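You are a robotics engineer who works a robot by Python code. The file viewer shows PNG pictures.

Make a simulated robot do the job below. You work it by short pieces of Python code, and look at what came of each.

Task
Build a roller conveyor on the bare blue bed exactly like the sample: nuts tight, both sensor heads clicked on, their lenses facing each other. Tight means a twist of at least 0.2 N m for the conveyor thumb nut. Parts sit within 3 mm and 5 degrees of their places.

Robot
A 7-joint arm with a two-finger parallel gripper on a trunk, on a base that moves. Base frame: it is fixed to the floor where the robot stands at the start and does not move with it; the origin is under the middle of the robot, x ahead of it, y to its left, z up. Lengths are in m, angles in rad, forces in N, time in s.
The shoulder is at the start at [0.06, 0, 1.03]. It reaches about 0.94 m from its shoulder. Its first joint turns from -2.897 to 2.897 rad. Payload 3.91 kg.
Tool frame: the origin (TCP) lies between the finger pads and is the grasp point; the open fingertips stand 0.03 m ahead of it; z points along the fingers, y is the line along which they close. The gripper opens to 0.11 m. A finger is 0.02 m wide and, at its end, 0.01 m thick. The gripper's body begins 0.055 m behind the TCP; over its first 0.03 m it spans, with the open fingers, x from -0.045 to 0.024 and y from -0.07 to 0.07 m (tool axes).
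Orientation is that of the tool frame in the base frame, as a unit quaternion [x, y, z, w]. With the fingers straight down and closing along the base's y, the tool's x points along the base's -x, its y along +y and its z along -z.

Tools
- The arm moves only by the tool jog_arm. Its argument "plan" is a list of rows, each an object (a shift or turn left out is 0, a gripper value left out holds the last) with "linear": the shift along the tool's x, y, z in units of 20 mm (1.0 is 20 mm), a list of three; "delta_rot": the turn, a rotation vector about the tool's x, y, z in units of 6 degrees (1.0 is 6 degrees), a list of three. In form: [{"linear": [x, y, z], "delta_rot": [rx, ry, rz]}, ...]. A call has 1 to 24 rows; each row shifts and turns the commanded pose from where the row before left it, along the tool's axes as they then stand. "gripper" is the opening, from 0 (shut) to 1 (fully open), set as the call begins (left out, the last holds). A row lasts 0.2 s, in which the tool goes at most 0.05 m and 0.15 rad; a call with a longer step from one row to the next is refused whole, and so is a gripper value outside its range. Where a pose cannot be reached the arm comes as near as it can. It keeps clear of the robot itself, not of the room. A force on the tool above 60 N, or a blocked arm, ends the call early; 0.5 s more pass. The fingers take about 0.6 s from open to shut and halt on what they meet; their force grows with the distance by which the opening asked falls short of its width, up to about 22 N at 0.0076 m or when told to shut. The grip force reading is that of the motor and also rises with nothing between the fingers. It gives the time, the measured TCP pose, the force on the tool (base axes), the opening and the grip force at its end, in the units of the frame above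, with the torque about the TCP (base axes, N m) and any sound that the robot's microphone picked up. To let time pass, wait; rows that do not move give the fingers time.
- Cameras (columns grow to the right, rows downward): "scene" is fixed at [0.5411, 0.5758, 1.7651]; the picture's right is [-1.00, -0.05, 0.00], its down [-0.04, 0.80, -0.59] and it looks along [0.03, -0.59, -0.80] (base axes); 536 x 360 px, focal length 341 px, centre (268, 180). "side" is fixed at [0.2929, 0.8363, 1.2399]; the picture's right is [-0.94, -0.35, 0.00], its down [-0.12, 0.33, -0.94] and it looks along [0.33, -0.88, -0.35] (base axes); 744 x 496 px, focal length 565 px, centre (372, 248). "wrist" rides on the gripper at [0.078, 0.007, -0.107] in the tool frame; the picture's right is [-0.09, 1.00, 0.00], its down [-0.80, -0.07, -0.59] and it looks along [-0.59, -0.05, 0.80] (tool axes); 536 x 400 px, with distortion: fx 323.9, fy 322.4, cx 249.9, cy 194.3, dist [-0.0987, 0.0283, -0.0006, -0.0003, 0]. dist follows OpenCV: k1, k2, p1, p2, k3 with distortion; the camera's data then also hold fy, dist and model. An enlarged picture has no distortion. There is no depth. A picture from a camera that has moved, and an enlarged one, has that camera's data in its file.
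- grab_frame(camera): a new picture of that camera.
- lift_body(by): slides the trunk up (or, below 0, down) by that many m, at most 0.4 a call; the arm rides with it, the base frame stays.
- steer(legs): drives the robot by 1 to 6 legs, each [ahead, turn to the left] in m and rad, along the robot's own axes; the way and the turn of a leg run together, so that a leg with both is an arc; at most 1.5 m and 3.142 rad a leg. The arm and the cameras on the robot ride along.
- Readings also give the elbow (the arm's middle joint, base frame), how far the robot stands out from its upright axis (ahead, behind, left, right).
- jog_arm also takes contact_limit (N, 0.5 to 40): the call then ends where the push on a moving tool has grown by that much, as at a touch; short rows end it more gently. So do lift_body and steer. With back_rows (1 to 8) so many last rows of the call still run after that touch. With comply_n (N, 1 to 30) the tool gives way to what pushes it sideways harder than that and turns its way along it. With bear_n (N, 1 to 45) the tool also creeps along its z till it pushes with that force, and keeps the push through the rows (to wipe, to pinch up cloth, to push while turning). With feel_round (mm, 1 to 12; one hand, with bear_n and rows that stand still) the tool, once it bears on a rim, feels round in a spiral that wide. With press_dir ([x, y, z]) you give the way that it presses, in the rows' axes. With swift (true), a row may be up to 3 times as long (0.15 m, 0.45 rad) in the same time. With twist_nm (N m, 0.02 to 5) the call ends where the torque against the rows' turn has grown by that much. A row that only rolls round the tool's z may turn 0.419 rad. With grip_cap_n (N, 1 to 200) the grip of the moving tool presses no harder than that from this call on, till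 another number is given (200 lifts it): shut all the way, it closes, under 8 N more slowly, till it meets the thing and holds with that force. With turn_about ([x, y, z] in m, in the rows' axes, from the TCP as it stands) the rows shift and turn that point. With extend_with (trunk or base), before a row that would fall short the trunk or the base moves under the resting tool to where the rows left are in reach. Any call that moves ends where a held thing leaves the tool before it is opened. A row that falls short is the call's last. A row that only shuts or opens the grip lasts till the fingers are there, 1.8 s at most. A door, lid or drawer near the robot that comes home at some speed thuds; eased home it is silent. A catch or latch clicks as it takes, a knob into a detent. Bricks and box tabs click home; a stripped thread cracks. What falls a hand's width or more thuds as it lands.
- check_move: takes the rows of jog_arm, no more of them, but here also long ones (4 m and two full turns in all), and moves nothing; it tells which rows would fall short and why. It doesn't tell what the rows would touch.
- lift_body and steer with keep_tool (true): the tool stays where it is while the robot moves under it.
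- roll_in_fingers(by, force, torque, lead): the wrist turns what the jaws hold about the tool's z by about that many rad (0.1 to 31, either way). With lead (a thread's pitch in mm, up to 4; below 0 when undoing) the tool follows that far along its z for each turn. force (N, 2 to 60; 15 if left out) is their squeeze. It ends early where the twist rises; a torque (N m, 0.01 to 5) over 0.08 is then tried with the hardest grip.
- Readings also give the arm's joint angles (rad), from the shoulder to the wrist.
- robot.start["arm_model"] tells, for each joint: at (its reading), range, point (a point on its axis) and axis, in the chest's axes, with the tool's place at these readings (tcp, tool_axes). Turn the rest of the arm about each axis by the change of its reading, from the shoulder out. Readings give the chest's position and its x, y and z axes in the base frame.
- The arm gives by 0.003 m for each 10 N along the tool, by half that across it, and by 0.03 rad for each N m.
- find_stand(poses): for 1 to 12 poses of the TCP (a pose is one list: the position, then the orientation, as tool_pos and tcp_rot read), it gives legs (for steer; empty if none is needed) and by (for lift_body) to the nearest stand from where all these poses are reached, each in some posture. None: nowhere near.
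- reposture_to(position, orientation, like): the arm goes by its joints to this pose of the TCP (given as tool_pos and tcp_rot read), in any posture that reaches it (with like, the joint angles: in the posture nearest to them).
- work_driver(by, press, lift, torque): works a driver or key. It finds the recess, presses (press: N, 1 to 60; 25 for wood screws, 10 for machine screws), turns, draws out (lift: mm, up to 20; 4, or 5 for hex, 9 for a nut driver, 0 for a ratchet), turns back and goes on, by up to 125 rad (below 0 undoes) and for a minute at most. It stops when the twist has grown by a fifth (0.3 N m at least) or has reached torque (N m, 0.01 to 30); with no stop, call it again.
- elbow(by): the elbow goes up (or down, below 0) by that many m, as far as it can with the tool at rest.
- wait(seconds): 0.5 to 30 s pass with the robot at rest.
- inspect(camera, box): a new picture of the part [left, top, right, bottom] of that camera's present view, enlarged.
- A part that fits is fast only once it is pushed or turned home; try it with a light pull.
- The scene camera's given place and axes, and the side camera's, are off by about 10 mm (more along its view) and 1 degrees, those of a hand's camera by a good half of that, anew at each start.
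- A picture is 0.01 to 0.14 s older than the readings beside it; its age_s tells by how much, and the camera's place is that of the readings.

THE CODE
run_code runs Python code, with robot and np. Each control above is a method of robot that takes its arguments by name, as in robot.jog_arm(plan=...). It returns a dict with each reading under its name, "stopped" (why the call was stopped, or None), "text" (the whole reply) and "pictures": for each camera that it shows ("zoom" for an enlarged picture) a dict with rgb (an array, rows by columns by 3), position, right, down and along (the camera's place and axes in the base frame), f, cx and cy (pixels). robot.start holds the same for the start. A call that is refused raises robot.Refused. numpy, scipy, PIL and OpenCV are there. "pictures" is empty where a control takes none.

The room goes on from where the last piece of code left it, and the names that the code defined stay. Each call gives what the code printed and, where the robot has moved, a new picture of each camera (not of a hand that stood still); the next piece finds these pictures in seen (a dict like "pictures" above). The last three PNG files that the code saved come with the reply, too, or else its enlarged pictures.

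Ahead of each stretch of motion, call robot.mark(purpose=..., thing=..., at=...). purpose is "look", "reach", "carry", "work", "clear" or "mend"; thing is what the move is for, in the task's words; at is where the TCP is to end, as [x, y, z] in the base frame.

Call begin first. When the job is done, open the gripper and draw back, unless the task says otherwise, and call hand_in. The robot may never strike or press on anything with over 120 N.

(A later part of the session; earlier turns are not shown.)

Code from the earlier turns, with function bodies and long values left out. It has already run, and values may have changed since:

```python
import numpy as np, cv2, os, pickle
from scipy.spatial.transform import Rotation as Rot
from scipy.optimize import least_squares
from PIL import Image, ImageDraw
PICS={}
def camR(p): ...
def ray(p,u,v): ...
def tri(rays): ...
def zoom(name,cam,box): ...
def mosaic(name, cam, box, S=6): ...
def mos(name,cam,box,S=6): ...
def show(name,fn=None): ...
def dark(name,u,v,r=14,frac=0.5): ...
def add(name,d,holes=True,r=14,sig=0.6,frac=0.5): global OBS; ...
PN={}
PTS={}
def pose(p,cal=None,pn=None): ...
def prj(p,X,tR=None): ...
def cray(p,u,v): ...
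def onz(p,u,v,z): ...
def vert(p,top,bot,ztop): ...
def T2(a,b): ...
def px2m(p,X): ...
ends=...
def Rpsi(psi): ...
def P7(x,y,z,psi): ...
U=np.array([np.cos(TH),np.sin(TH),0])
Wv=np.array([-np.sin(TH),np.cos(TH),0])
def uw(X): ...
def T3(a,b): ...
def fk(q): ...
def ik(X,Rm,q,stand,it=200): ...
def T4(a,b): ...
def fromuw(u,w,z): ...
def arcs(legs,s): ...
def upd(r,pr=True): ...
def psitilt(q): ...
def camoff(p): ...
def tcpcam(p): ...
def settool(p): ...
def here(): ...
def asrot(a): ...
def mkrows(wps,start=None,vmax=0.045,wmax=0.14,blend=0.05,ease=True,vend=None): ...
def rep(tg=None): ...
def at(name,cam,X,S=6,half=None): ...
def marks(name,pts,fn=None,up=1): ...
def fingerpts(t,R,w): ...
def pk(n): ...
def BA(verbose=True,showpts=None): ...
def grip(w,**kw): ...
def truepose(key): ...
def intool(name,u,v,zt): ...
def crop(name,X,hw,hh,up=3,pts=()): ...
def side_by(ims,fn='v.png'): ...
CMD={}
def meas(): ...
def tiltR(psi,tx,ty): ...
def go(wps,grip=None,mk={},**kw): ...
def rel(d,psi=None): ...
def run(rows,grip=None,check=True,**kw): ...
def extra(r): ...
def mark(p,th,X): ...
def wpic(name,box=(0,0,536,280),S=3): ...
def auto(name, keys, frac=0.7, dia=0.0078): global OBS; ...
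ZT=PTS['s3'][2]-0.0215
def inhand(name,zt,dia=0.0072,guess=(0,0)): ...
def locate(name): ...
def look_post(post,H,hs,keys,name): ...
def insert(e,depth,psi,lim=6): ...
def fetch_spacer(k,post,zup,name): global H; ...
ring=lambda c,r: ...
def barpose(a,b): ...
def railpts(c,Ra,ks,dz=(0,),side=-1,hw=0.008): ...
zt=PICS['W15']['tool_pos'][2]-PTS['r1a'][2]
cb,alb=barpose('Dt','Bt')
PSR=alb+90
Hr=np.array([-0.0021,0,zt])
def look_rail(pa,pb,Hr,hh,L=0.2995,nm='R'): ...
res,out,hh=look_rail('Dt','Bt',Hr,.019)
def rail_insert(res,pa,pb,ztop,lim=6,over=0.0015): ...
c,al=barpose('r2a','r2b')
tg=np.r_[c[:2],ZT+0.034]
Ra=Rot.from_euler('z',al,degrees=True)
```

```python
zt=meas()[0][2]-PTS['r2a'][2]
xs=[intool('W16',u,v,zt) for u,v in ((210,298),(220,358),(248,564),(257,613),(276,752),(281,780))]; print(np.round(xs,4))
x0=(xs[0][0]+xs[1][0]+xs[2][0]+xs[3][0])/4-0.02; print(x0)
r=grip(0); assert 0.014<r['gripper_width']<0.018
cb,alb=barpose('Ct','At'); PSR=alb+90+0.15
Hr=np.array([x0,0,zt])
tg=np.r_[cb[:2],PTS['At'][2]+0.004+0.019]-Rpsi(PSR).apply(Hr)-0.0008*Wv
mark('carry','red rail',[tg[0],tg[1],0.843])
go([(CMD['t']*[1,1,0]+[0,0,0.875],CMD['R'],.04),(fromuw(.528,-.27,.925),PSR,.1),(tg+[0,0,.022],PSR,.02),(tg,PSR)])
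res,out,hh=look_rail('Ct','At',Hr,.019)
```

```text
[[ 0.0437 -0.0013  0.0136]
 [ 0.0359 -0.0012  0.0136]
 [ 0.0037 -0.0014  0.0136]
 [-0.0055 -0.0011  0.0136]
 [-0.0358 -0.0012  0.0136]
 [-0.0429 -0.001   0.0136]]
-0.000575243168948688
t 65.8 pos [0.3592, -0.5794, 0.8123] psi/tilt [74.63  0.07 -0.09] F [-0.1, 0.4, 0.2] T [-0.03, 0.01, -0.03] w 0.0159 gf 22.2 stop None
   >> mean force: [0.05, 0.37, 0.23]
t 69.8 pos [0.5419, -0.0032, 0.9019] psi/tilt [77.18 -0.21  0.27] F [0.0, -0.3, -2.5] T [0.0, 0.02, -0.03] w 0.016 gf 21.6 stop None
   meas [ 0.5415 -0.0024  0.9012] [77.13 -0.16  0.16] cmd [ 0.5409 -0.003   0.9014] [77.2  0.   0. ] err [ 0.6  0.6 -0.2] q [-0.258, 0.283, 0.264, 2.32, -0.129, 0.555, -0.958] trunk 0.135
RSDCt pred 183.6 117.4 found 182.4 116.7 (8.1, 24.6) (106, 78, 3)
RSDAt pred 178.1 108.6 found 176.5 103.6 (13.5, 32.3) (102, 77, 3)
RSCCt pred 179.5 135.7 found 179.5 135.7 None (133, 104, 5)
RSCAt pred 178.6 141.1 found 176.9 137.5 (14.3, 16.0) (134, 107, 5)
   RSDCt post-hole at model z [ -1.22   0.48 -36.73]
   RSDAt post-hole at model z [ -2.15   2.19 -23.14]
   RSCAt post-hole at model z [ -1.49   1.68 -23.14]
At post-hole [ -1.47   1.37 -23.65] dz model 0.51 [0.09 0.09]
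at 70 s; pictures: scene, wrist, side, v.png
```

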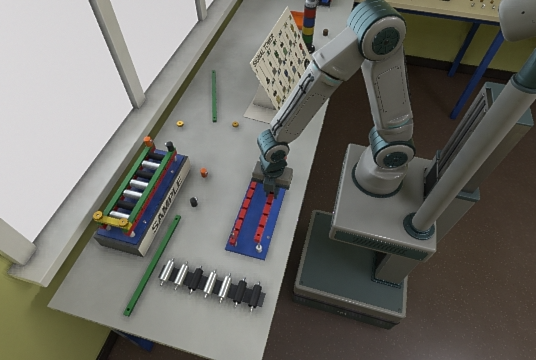

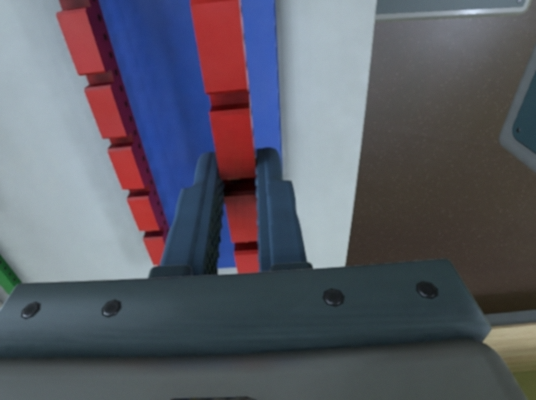

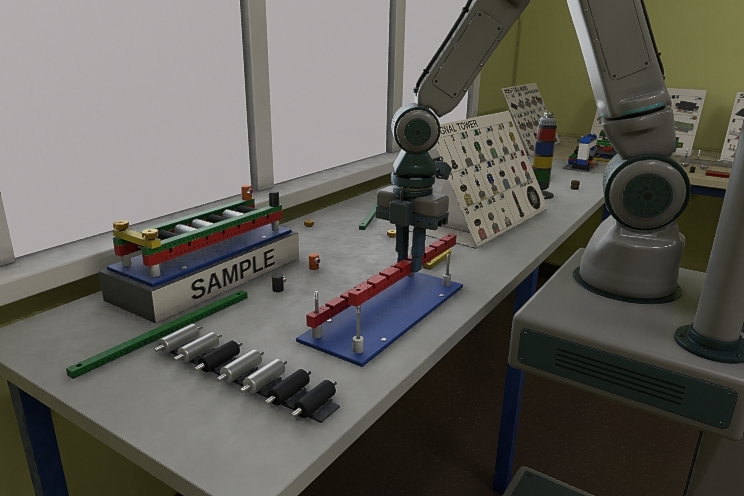

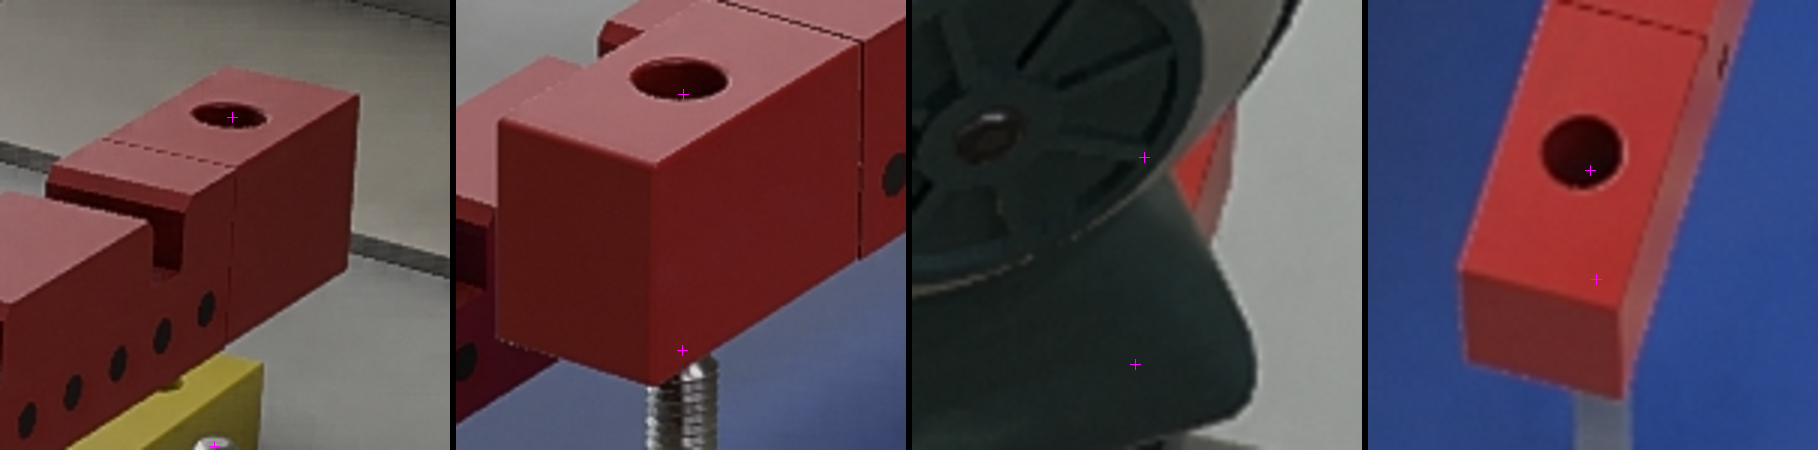

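```python
def by_length(ob,X,L,near):
    t,d=cray(*ob); b=(t-X)@d; c_=(t-X)@(t-X)-L*L; s=np.sqrt(b*b-c_); cand=[t+d*(-b+s),t+d*(-b-s)]
    return min(cand,key=lambda y:np.linalg.norm(y-near))
res['Ct']=by_length(out['Ct'][0],res['At'],0.2995,hh[0]); print(uw(PTS['Ct']-res['Ct'])*1000)
for k in res: res[k]=res[k]+0.0004*Wv
r=rail_insert(res,'Ct','At',0.828)
at('a','side',PTS['At']-[0,0,.05],half=(40,40)); at('b','side',PTS['Ct']-[0,0,.04],half=(40,40)); side_by([Image.fromarray(PICS[k]['rgb']) for k in 'ab'])
```

```text
[ -1.6207   1.3395 -36.4016]
shift [-1.5454  0.9529] dpsi -0.028752555616885674 depth 0.061235604150973344
t 73.3 pos [0.5404, -0.0008, 0.8432] psi/tilt [77.18  0.04  0.32] F [0.1, -1.4, -1.2] T [0.0, 0.0, 0.0] w 0.016 gf 22.1 stop stopped in row 13: the force on the tool changed by as much as was asked; the commanded pose now lies on the row's line, as far along as the tool got
   meas [ 0.5402 -0.0012  0.8424] [77.12 -0.    0.31] cmd [ 0.5396 -0.0017  0.8424] [77.17  0.    0.  ] err [0.6 0.6 0. ] q [-0.318, 0.431, 0.202, 2.349, -0.215, 0.375, -0.878] trunk 0.135
top now at 0.8289183524544045
at 73 s; pictures: scene, wrist, side, v.png
```

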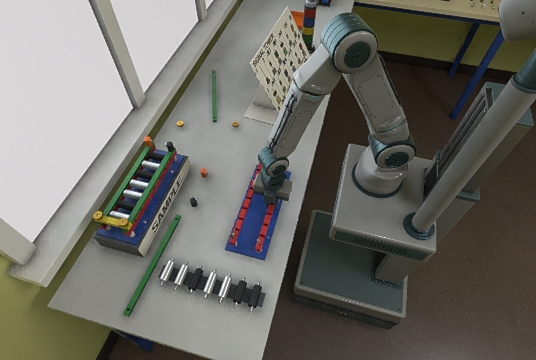

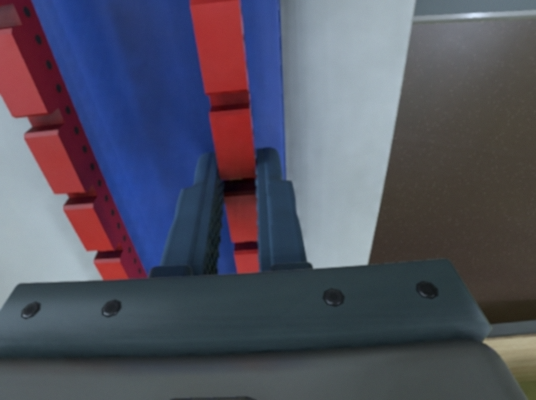

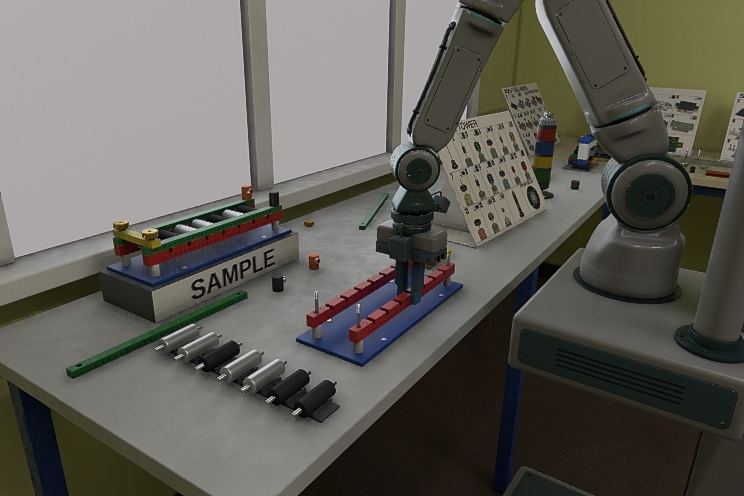

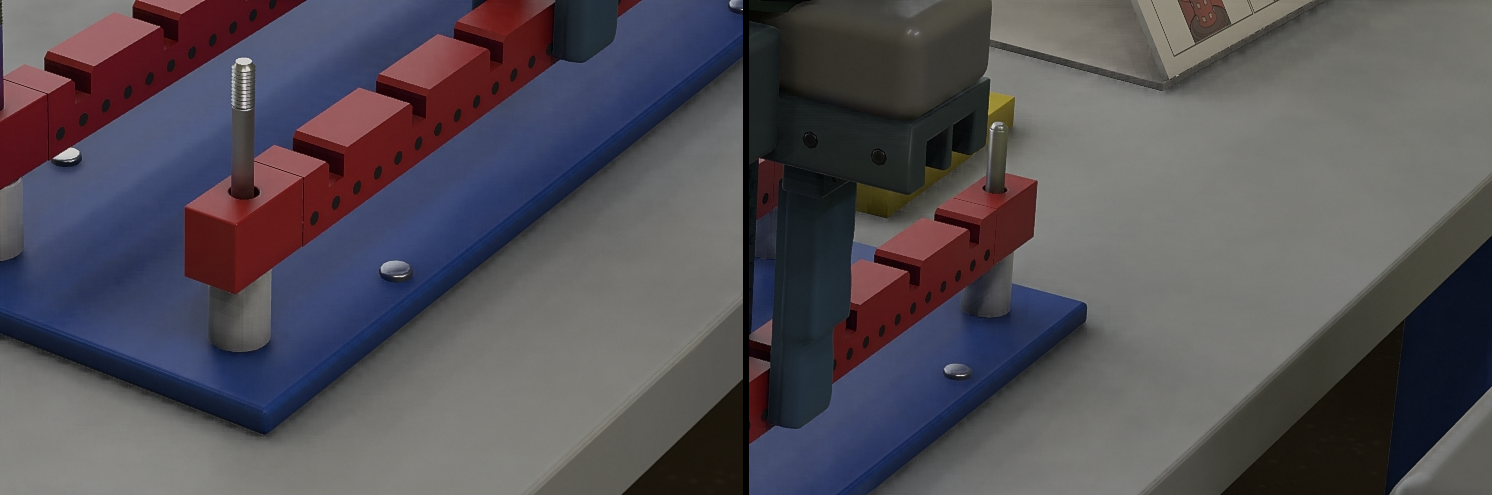

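```python
RO=[]
for i,e_ in enumerate(ends):
    RO+=[('SC0',i,+1,*e_[0]),('SD0',i,+1,*e_[1]),('SC0',i,-1,*e_[2]),('SD0',i,-1,*e_[3])]
for i,(a,b) in zip((6,5,4,3,2),(((1245,183),(1680,135)),((1212,389),(1595,353)),((1187,553),(1527,523)),((1166,686),(1473,660)),((1151,795),(1429,773)))): RO+=[('W14',i,-1,*a),('W14',i,1,*b)]
for i,(a,b) in zip((4,3,2,1,0),(((1246,222),(1674,176)),((1215,419),(1591,385)),((1190,578),(1524,550)),((1168,709),(1471,683)),((1152,814),(1427,793)))): RO+=[('W11',i,-1,*a),('W11',i,1,*b)]
def tpose(n): return pose(PICS[n],None,PN.get(pk(n)) if PICS[n]['cam']=='wrist' else None)
def rres(x):
    out_=[]
    for n,i,s,u,v in RO:
        X=np.array([x[3*i],x[3*i+1],x[21]])+s*x[22]*np.array([-np.sin(x[3*i+2]),np.cos(x[3*i+2]),0]); out_+=list(prj(PICS[n],X,tpose(n))-[u,v])
    return np.array(out_)
x=np.r_[np.ravel([[.837-.0437*i,.225+.01*i,-.23] for i in range(7)]),.795,.042]
s_=least_squares(rres,x,x_scale=.001,loss='soft_l1',f_scale=2); x=s_.x
ROL=[(np.array([x[3*i],x[3*i+1],x[21]]),np.degrees(x[3*i+2])) for i in range(7)]
for c,a in ROL: print(c,uw(c),round(a,2))
print('half length',x[22],'rms',np.sqrt((s_.fun**2).mean()))
def cyl(c,a,r,L,n=20):
    Ra=Rot.from_euler('z',a,degrees=True); return [c+Ra.apply([r*np.cos(t),s*L,r*np.sin(t)]) for s in(-1,1) for t in np.linspace(0,2*np.pi,n,endpoint=False)]
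c,a=ROL[4]; pts=cyl(c,a,.0115,.029)+cyl(c,a,.0025,x[22],6)
side_by([crop('SD0',c,170,140,2,pts)[0],crop('W11',c,260,110,2,[p_-PN['W11'][:3] for p_ in pts])[0]])
```

```text
[0.8398 0.2269 0.7957] [0.768  0.4087 0.7957] -12.96
[0.7961 0.2368 0.7957] [0.7231 0.4086 0.7957] -12.87
[0.7522 0.2473 0.7957] [0.678  0.409  0.7957] -13.03
[0.7082 0.2573 0.7957] [0.6329 0.4089 0.7957] -12.99
[0.6645 0.2673 0.7957] [0.5881 0.4089 0.7957] -12.76
[0.6207 0.2775 0.7957] [0.5431 0.409  0.7957] -13.03
[0.577  0.2877 0.7957] [0.4982 0.4093 0.7957] -12.81
half length 0.04283559460549605 rms 1.961802411256756
at 73 s; pictures: v.png
```

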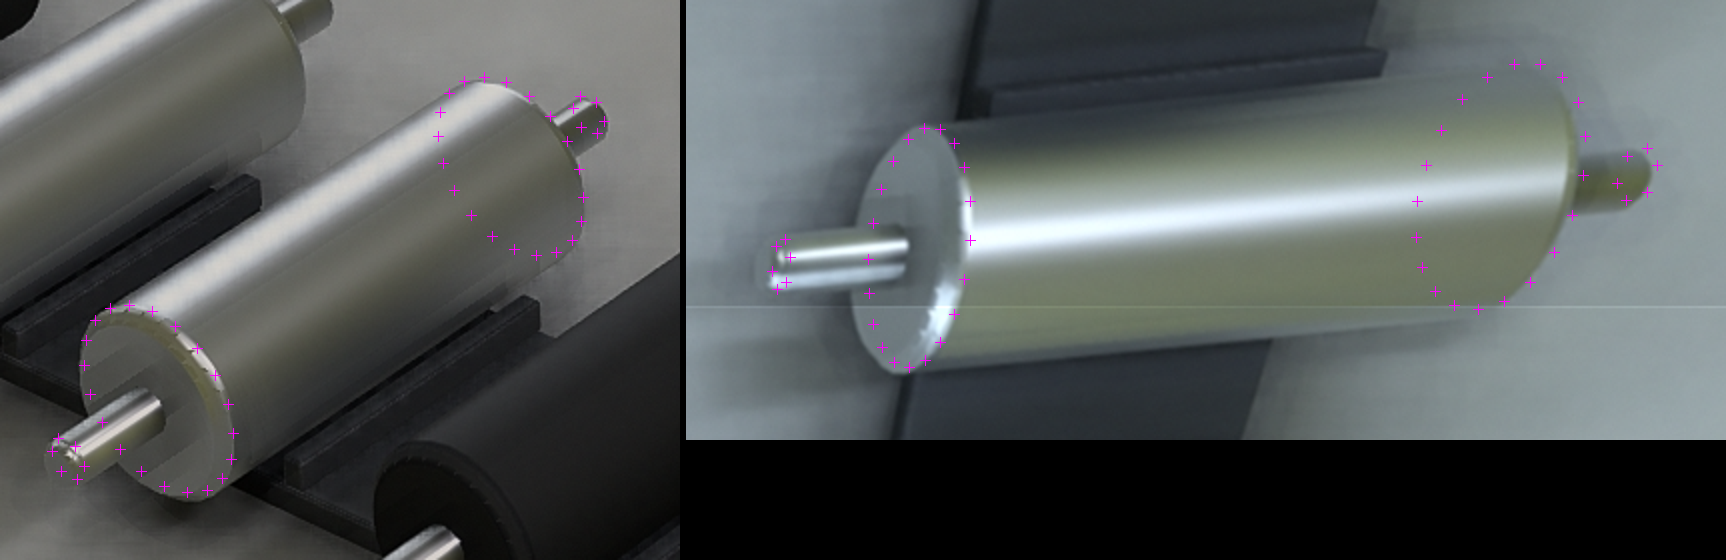

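```python
ZR=0.7950; SH=np.array([0.2005,-0.0955,0])
def radial(X): d=(np.array(X)-SH)*[1,1,0]; return d/np.linalg.norm(d)
def reach_roller(i,zup=0.915,grip_=0.034):
    c,a=ROL[i]; tg=np.r_[c[:2],ZR+0.025]-0.0008*radial(c)
    mark('reach','roller',tg)
    return go([(CMD['t']*[1,1,0]+[0,0,zup],CMD['R'],0.04),(tg*[1,1,0]+[0,0,zup],77.1,0.05),(tg+[0,0,.025],77.1,.01),(tg,77.1)],grip=grip_)
def view_roller(name,Hc,box=(160,20,338,270)):
    q=wpic(name,box=box); R=Rot.from_quat(q['tcp_rot']); c=q['tool_pos']+R.apply(Hc); a=psitilt(q['tcp_rot'])[0]-90
    marks(name,cyl(c,a,.012,.029)+cyl(c,a,.0028,.0428,8))
mark('clear','red rail',CMD['t']+[0,0,.06]); grip(0.034)
reach_roller(6,grip_=None)
t,R=meas(); Hc=R.inv().apply(np.r_[ROL[6][0][:2],ZR]-t); print(Hc); view_roller('W17',Hc)
```

```text
t 73.9 pos [0.5409, -0.0024, 0.8434] psi/tilt [77.25 -0.09 -0.07] F [0.1, 0.7, -0.3] T [0.01, 0.0, 0.0] w 0.0337 gf 0.1 stop None
   >> mean force: [-0.05, -0.38, -0.86]
t 76.8 pos [0.576, 0.2872, 0.8196] psi/tilt [77.25 -0.11 -0.23] F [-0.4, -0.1, -0.1] T [-0.01, -0.01, 0.02] w 0.0337 gf 0.0 stop None
   meas [0.5766 0.2877 0.8189] [77.12 -0.08 -0.24] cmd [0.5764 0.2871 0.82  ] [77.1  0.   0. ] err [ 0.2  0.6 -1.1] q [-0.836, 0.785, 0.264, 1.707, -0.297, 0.689, -0.325] trunk 0.135
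[-0.0002 -0.0003  0.0239]
at 77 s; pictures: scene, wrist, side, W17.png
```

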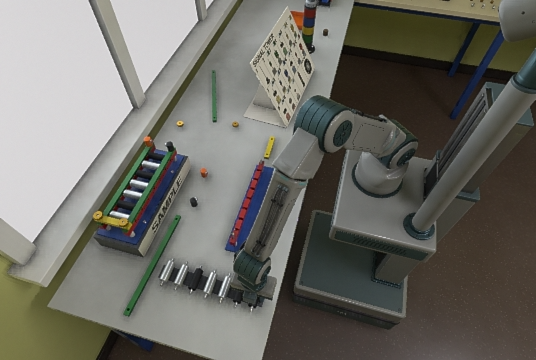

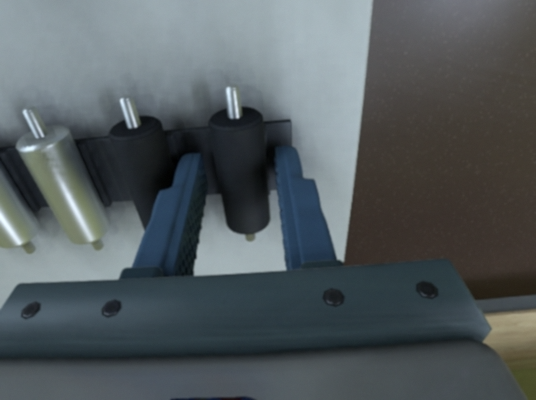

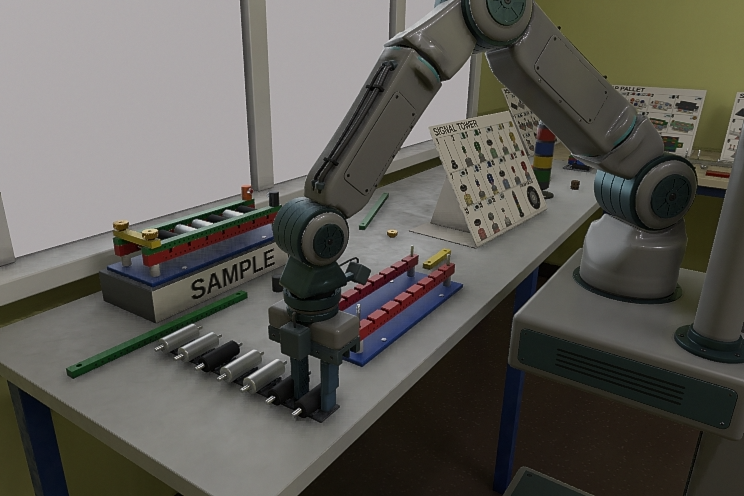

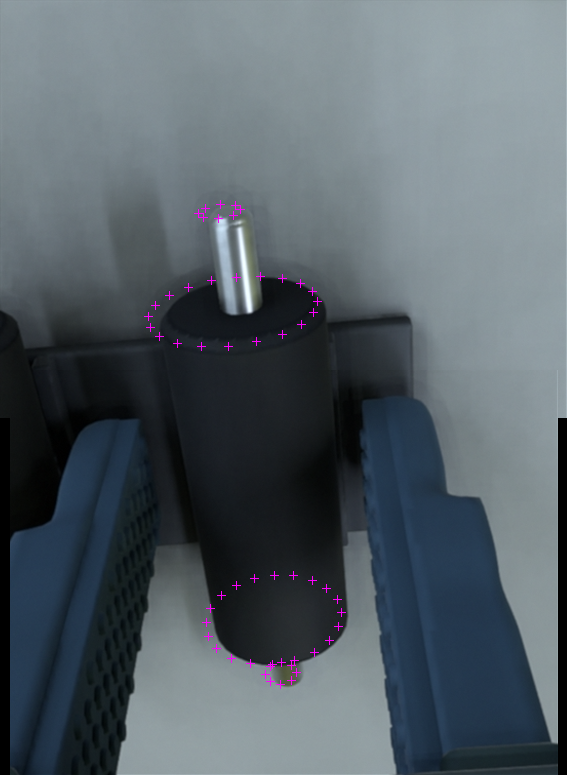

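```python
BC=(PTS['At']+PTS['Bt']+PTS['Ct']+PTS['Dt'])/4; PSIB=-12.95
UB=Rot.from_euler('z',PSIB,degrees=True).apply([1,0,0]); WB=Rot.from_euler('z',PSIB,degrees=True).apply([0,1,0])
ZRT=0.8283; ZAX=0.8235
def place_xy(j): return BC*[1,1,0]+(4-j)*0.03995*WB
def carry_roller(j,Hc):
    tg=place_xy(j)+[0,0,ZRT+0.015]-Rpsi(PSIB).apply(Hc)
    mark('carry','roller',tg-[0,0,.02])
    return go([(CMD['t']*[1,1,0]+[0,0,0.925],CMD['R'],.035),(tg*[1,1,0]+[0,0,0.925],PSIB,.035),(tg+[0,0,.015],PSIB,.01),(tg,PSIB)])
def notchpts(j): return [place_xy(j)+[0,0,ZRT]+su*uu*UB+sw*0.005*WB for su in(-1,1) for uu in(.032,.048) for sw in(-1,1)]
def view_place(name,j,Hc):
    q=wpic(name,box=(160,20,338,270)); R=Rot.from_quat(q['tcp_rot']); c=q['tool_pos']+R.apply(Hc); a=psitilt(q['tcp_rot'])[0]-90
    marks(name,cyl(c,a,.012,.029)+cyl(c,a,.0028,.0428,8)+notchpts(j),fn='tmp.png'); im=Image.open('tmp.png').copy(); os.remove('tmp.png')
    at('SDt','side',c,half=(50,36)); b,_=crop('SDt',c-[0,0,.008],190,150,2,notchpts(j)+cyl(c,a,.0028,.0428,8)); side_by([im,b])
    print('place - roller',uw(place_xy(j)-c)[:2]*1000)
r=grip(0); assert 0.021<r['gripper_width']<0.026
Hc=np.array([-0.0008,0,0.0240])
carry_roller(7,Hc); view_place('W18',7,Hc)
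```

```text
t 77.4 pos [0.5758, 0.2875, 0.82] psi/tilt [77.25 -0.11 -0.23] F [0.1, 0.1, 0.4] T [-0.01, -0.02, -0.01] w 0.0228 gf 22.3 stop None
   >> mean force: [-0.58, -0.14, 0.07]
t 81.5 pos [0.5525, -0.1265, 0.8684] psi/tilt [-13.1   -0.13  -0.1 ] F [0.1, 0.2, -0.2] T [0.03, 0.01, 0.01] w 0.0228 gf 22.2 stop None
   meas [ 0.5519 -0.1276  0.8691] [-13.08  -0.08  -0.1 ] cmd [ 0.5525 -0.1272  0.8673] [-12.95   0.     0.  ] err [-0.5 -0.4  1.8] q [-0.258, 0.363, -0.131, 2.335, 0.103, 0.447, 0.037] trunk 0.135
place - roller [0.9497 1.1645]
at 81 s; pictures: scene, wrist, side, v.png
```

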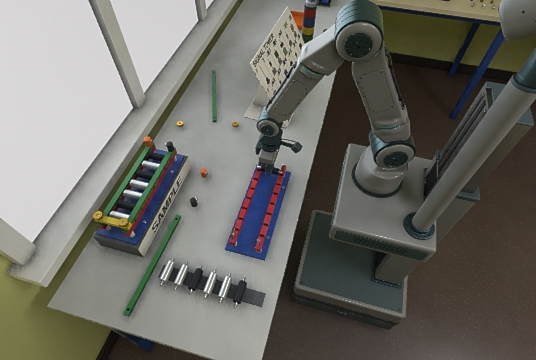

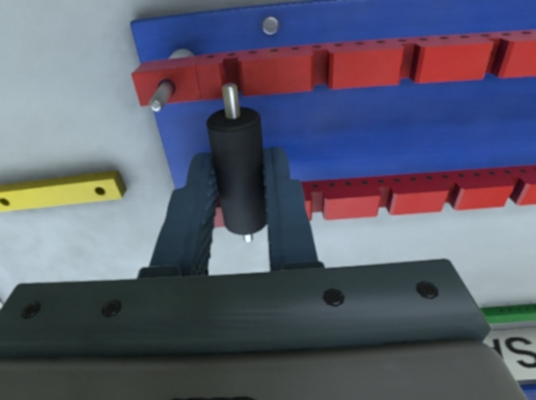

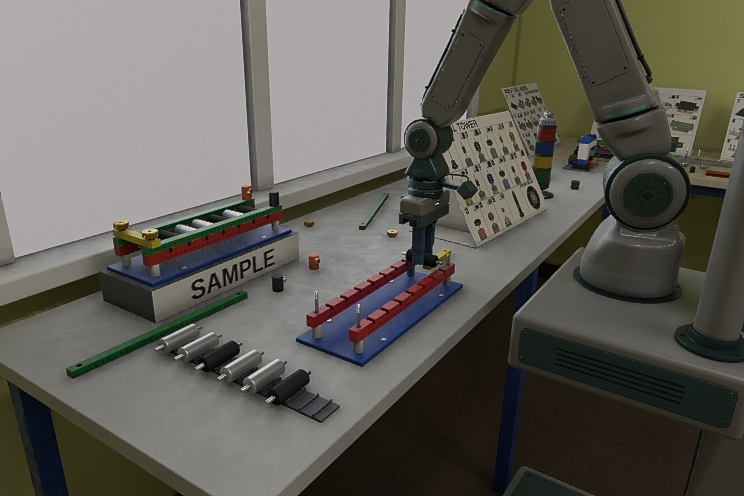

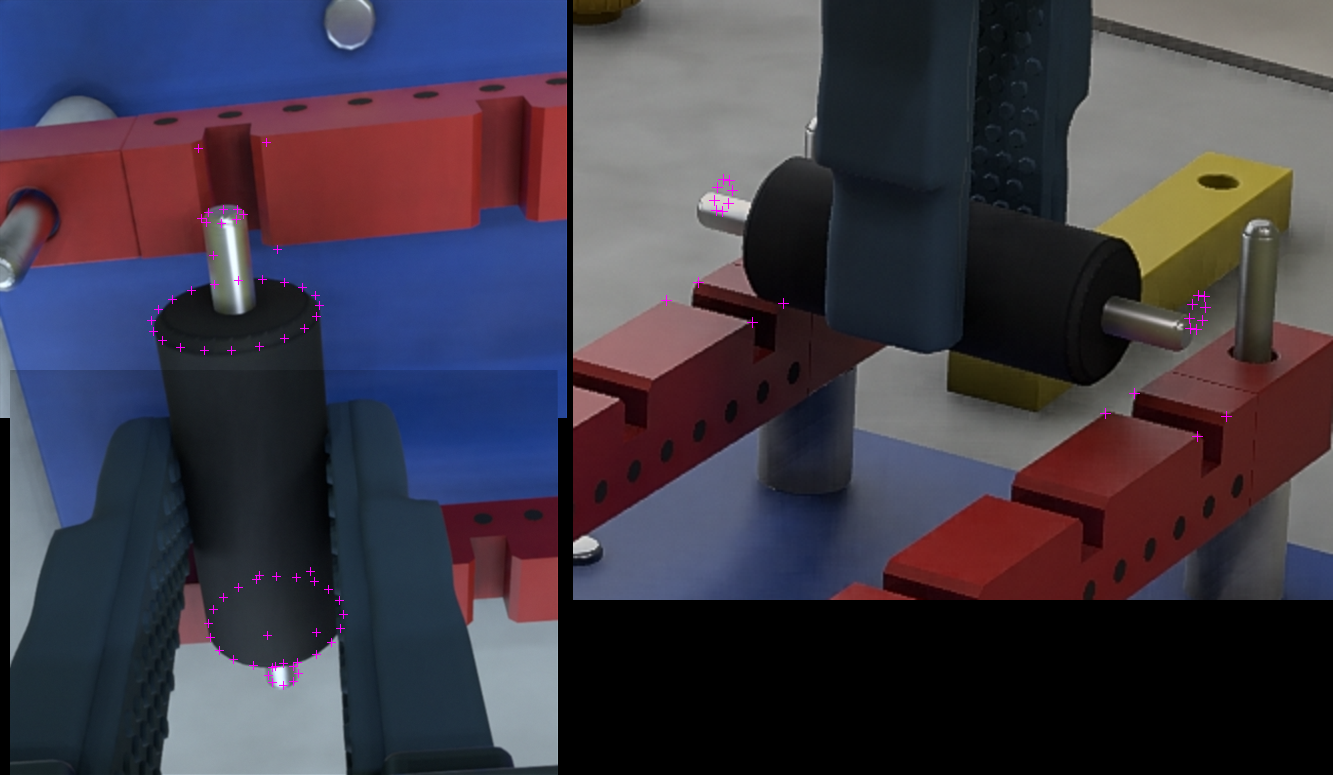

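```python
def seat_roller(e,Hc):
    t0=CMD['t']+e; z=ZAX+Hc[2]-0.002
    r=go([(t0-[0,0,.0015],PSIB,0.001),(np.r_[t0[:2],z],PSIB)],mk=dict(vmax=0.005),contact_limit=4)
    za=meas()[0][2]-Hc[2]; print('axis z',za,'cmd',CMD['t'][2]-Hc[2]); return za
def reach_roller(i,zup=0.915):
    c,a=ROL[i]; tg=np.r_[c[:2],ZR+0.0255]-0.0008*radial(c)-0.001*U+0.0005*Wv
    mark('reach','roller',tg)
    rows,path=mkrows([(CMD['t']*[1,1,0]+[0,0,0.885],CMD['R'],0.02),(CMD['t']*[1,1,0]+[0,0,zup]+(tg-CMD['t'])*[.3,.3,0],CMD['R']*Rot.from_euler('z',-27 if psitilt(CMD['R'].as_quat())[0]<0 else 0,degrees=True),0.04),(tg*[1,1,0]+[0,0,zup-0.01],77.1,0.04),(tg+[0,0,.025],77.1,.01),(tg,77.1)],start=(CMD['t'],CMD['R']))
    return run(rows)
za=seat_roller(0.0003*U+0.0003*Wv,Hc)
at('SDt','side',place_xy(7)+[0,0,ZAX],half=(50,36)); show('SDt')
```

```text
t 83.2 pos [0.5532, -0.1271, 0.8554] psi/tilt [-13.1   -0.13  -0.1 ] F [0.2, 0.2, -0.6] T [0.0, -0.05, 0.02] w 0.0228 gf 22.3 stop stopped in row 6: the force on the tool changed by as much as was asked; the commanded pose now lies on the row's line, as far along as the tool got
   meas [ 0.5542 -0.1278  0.8538] [-13.07  -0.07  -0.09] cmd [ 0.5528 -0.127   0.8538] [-12.95   0.     0.  ] err [ 1.4 -0.8  0. ] q [-0.25, 0.403, -0.12, 2.337, 0.113, 0.408, 0.028] trunk 0.134
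axis z 0.8298367511561029 cmd 0.8298367511561029
at 83 s; pictures: scene, wrist, side, SDt.png
```

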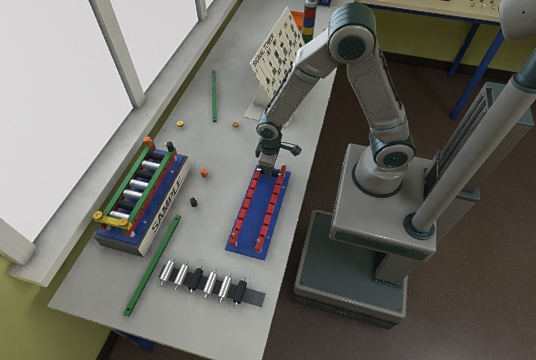

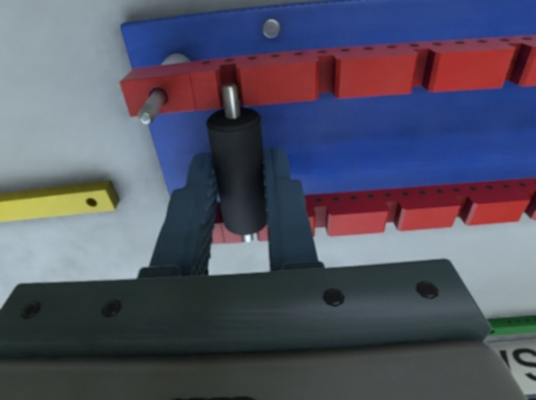

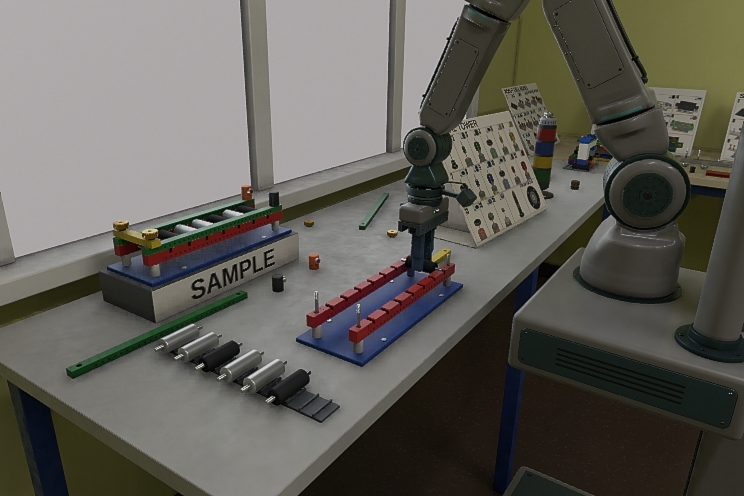

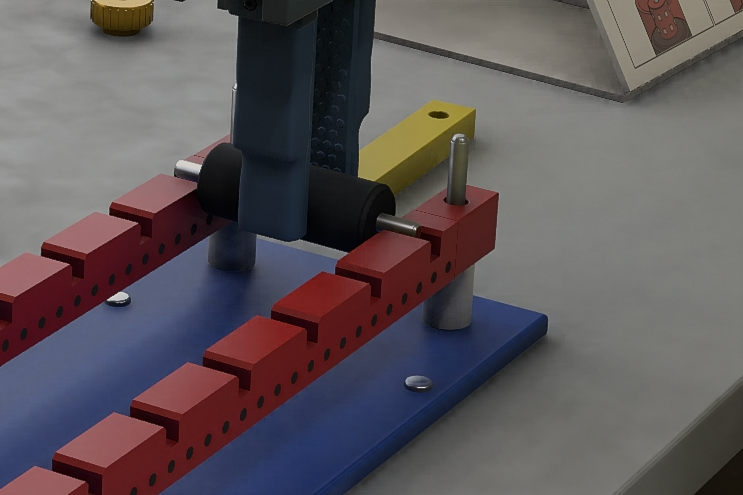

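```python
q=wpic('W19',box=(180,50,314,250),S=4); show('W19')
P=place_xy(7)+[0,0,ZRT]
a,_=crop('SDt',P+.04*UB,50,45,6); b,_=crop('SDt',P-.04*UB,50,45,6); 
at('SCt','scene',P,half=(30,20)); c_,_=crop('SCt',P,110,60,4); side_by([a,b]); c_.save('c.png')
```

```text
at 83 s; pictures: W19.png, v.png, c.png
```

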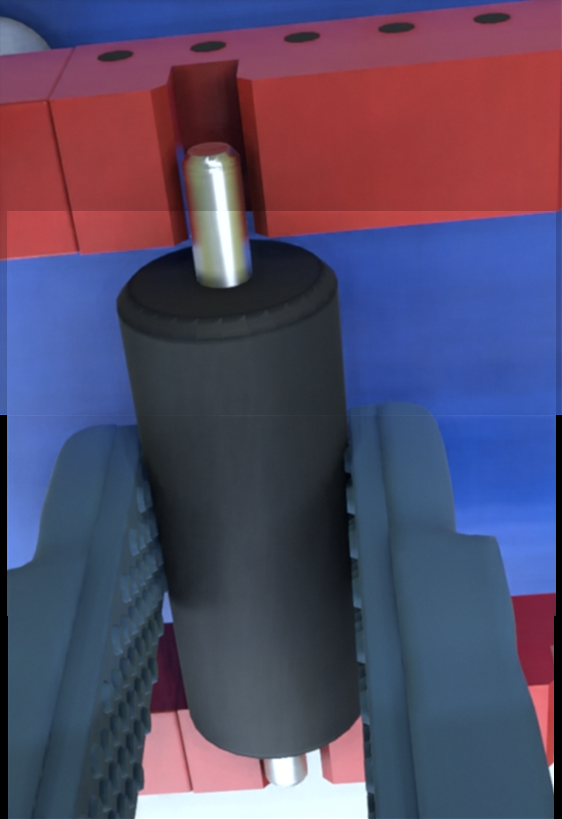

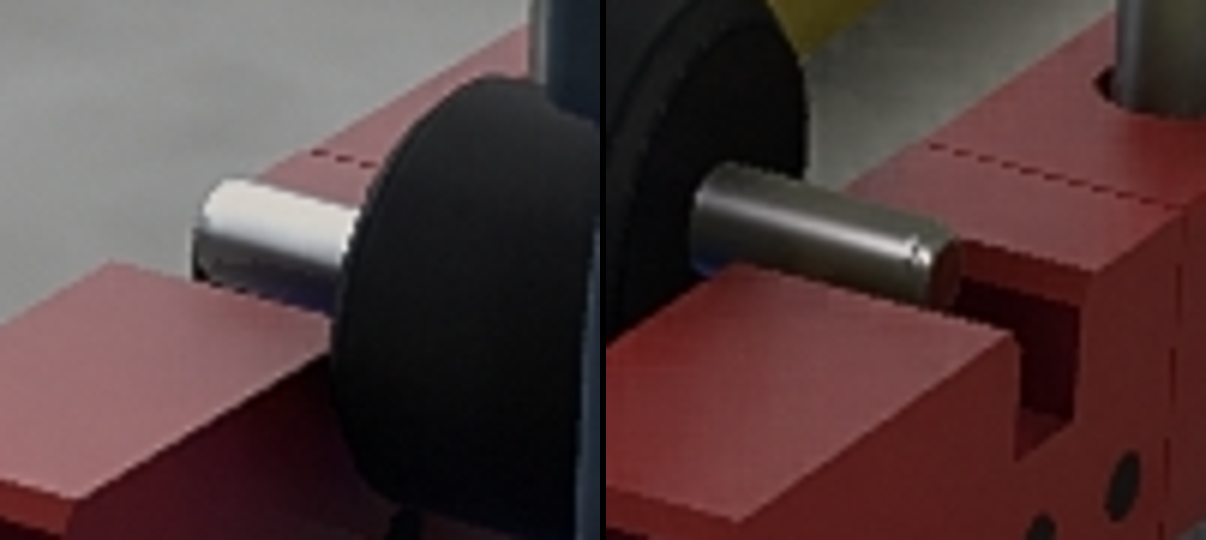

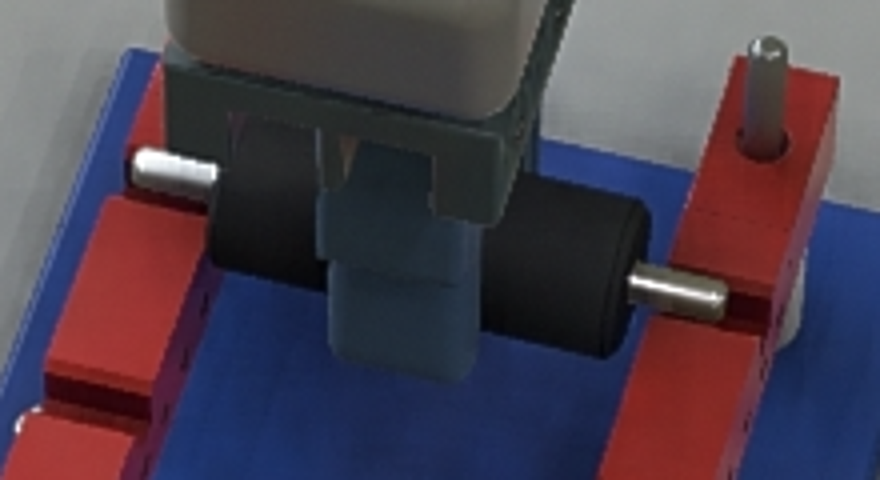

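```python
zt_r=PICS['W19']['tool_pos'][2]-ZRT; print(zt_r)
for nm,(u,v) in dict(inner=(400,225),inner2=(80,253),outer=(400,64),notchL=(152,88),notchR=(256,78),farouter=(200,791),farR=(337,783),farL=(262,788)).items(): print(nm,intool('W19',u,v,zt_r)*1000)
for nm,(u,v) in dict(face=(223,281),tip=(210,150),fartip=(287,770)).items(): print(nm,intool('W19',u,v,0.024)*1000)
x0,y0,up=crop('SCt',P,110,60,4)[1]
for nm,(u,v),z in (('far tip',(133,165),.830),('near tip',(725,300),.830),('near face',(632,283),.830),('near inner',(652,313),ZRT),('near outer',(756,336),ZRT),('far outer',(106,198),ZRT),('far inner',(208,220),ZRT)): print(nm,uw(onz('SCt',x0+u/up,y0+v/up,z)-P)*1000)
```

```text
0.025287406628789477
inner [32.7794 18.8014 25.2874]
inner2 [ 32.8718 -14.9991  25.2874]
outer [48.8592 19.4911 25.2874]
notchL [48.862  -4.7666 25.2874]
notchR [48.8548  5.467  25.2874]
farouter [-48.0749 -13.2682  25.2874]
farR [-48.3098   6.3588  25.2874]
farL [-48.3058  -4.3749  25.2874]
face [28.9032 -0.2247 24.    ]
tip [42.7562  0.2116 24.    ]
fartip [-43.8001  -0.3558  24.    ]
far tip [46.4173 -0.252   1.7   ]
near tip [-42.0491   0.3003   1.7   ]
near face [-28.4766   0.9448   1.7   ]
near inner [-32.3026   4.1233  -0.    ]
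near outer [-47.6294   4.0851   0.    ]
far outer [48.869  5.331  0.   ]
far inner [33.5561  5.1935  0.    ]
at 83 s; pictures: none, as the robot has not moved
```

```python
def seat_roller(e,Hc,lim=7,lead=0.0015):
    t0=CMD['t']+e; z=ZAX+Hc[2]-0.002
    r=go([(t0-[0,0,lead],PSIB,0.001),(np.r_[t0[:2],z],PSIB)],mk=dict(vmax=0.004),contact_limit=lim)
    za=meas()[0][2]-Hc[2]; print('axis z',za,'cmd',CMD['t'][2]-Hc[2]); return za
za=seat_roller(-0.0012*U+0.0007*Wv,Hc,lead=0.0002)
at('SDt','side',place_xy(7)+[0,0,ZAX],half=(50,36)); q=wpic('W19',box=(180,50,314,250),S=3); side_by([Image.fromarray(PICS[k]['rgb']) for k in ('SDt','W19')])
```

```text
t 84.6 pos [0.5515, -0.1257, 0.8497] psi/tilt [-12.97  -0.13  -0.1 ] F [0.0, 0.2, 0.5] T [0.03, 0.05, -0.01] w 0.0228 gf 21.8 stop stopped in row 5: the force on the tool changed by as much as was asked; the commanded pose now lies on the row's line, as far along as the tool got
   meas [ 0.5529 -0.1266  0.8491] [-13.04  -0.1   -0.12] cmd [ 0.5518 -0.1261  0.8491] [-12.95   0.     0.  ] err [ 1.1 -0.6  0. ] q [-0.248, 0.414, -0.115, 2.342, 0.117, 0.393, 0.026] trunk 0.134
axis z 0.8250891672211861 cmd 0.8250891672211861
at 85 s; pictures: scene, wrist, side, v.png
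```

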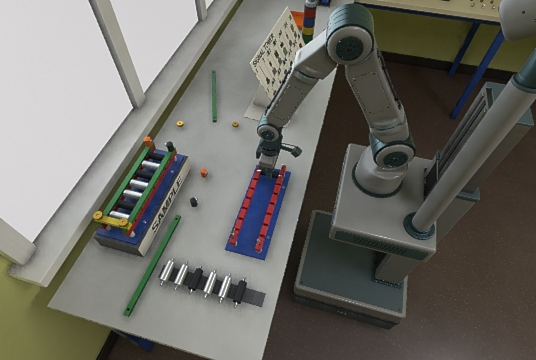

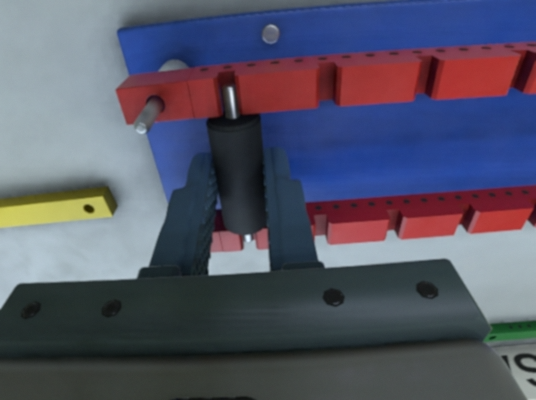

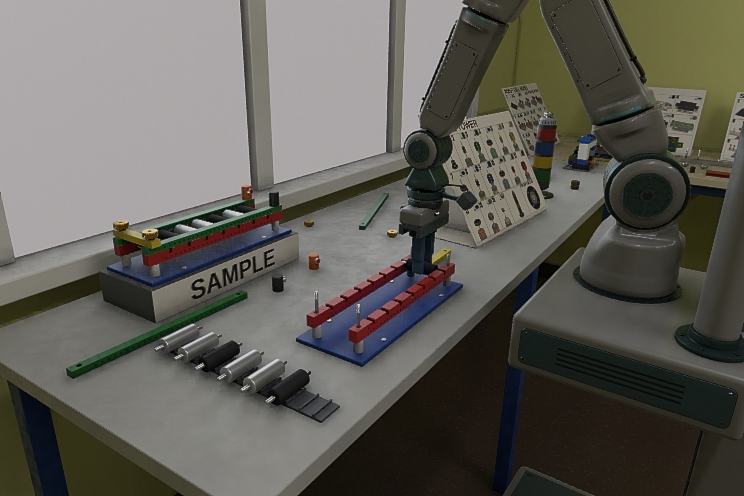

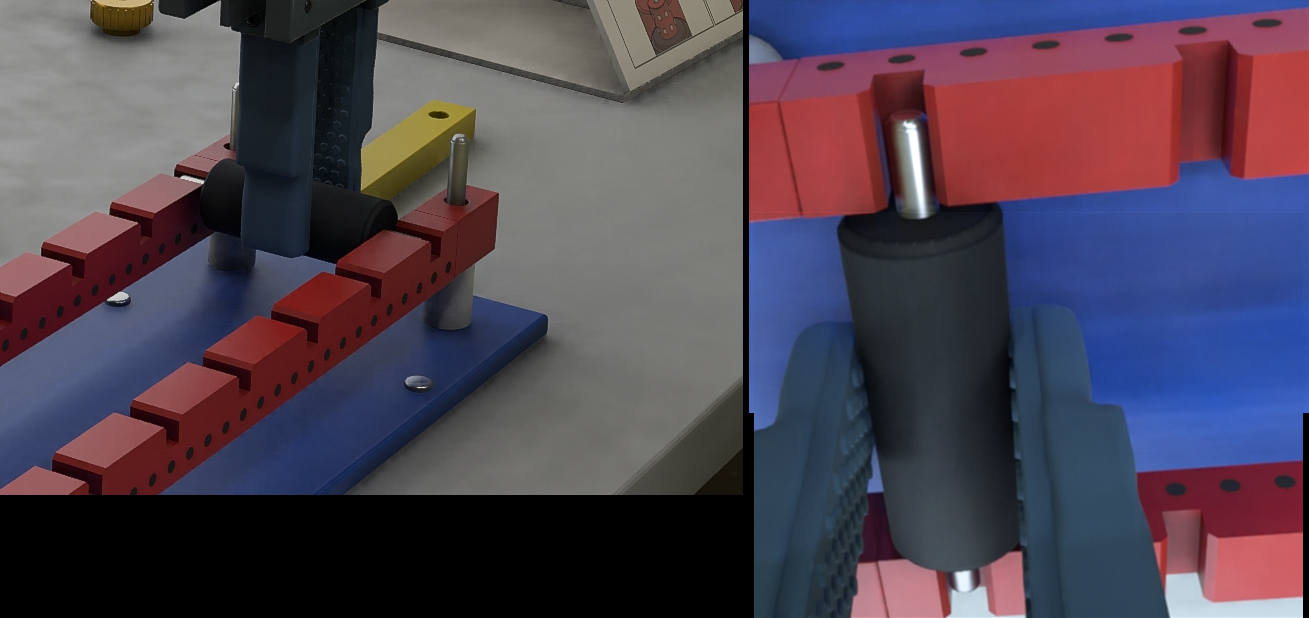

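```python
ZAX=0.8245; BIAS=-0.0014*U+0.0008*Wv
def carry_roller(j,Hc):
    tg=place_xy(j)+[0,0,ZRT+0.016]-Rpsi(PSIB).apply(Hc)+BIAS
    mark('carry','roller',tg-[0,0,.02])
    return go([(CMD['t']*[1,1,0]+[0,0,0.925],CMD['R'],.035),(tg*[1,1,0]+[0,0,0.925],PSIB,.035),(tg+[0,0,.015],PSIB,.01),(tg,PSIB)])
def reach_roller(i):
    c,a=ROL[i]; tg=np.r_[c[:2],ZR+0.0255]-0.0008*radial(c)-0.001*U+0.0005*Wv
    mark('reach','roller',tg)
    return go([(CMD['t']*[1,1,0]+[0,0,0.92],CMD['R'],0.03),(tg*[1,1,0]+[0,0,0.91],77.1,0.04),(tg+[0,0,.025],77.1,.01),(tg,77.1)])
def let_go(thing,w):
    mark('clear',thing,CMD['t']+[0,0,.06]); return grip(w)
let_go('roller',0.031)
reach_roller(4)
t,R=meas(); Hc=R.inv().apply(np.r_[ROL[4][0][:2],ZR]-t); print(Hc); Hc=np.array([0,0,Hc[2]]); view_roller('W20',Hc)
```

```text
t 85.2 pos [0.5515, -0.1256, 0.8496] psi/tilt [-12.97  -0.13  -0.1 ] F [0.1, -0.7, 0.0] T [0.03, -0.04, 0.03] w 0.0306 gf 0.0 stop None
   >> mean force: [0.27, -0.4, 0.22]
t 89.1 pos [0.6635, 0.2705, 0.8205] psi/tilt [77.09 -0.18 -0.14] F [0.8, 0.0, -0.3] T [0.01, -0.02, 0.0] w 0.0306 gf 0.2 stop None
   meas [0.6646 0.2703 0.8199] [77.1  -0.2  -0.11] cmd [0.663  0.2675 0.8205] [77.1  0.   0. ] err [ 1.6  2.8 -0.6] q [-0.723, 0.894, 0.271, 1.477, -0.29, 0.813, -0.483] trunk 0.134
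[ 0.0029 -0.0007  0.0249]
at 89 s; pictures: scene, wrist, side, W20.png
```

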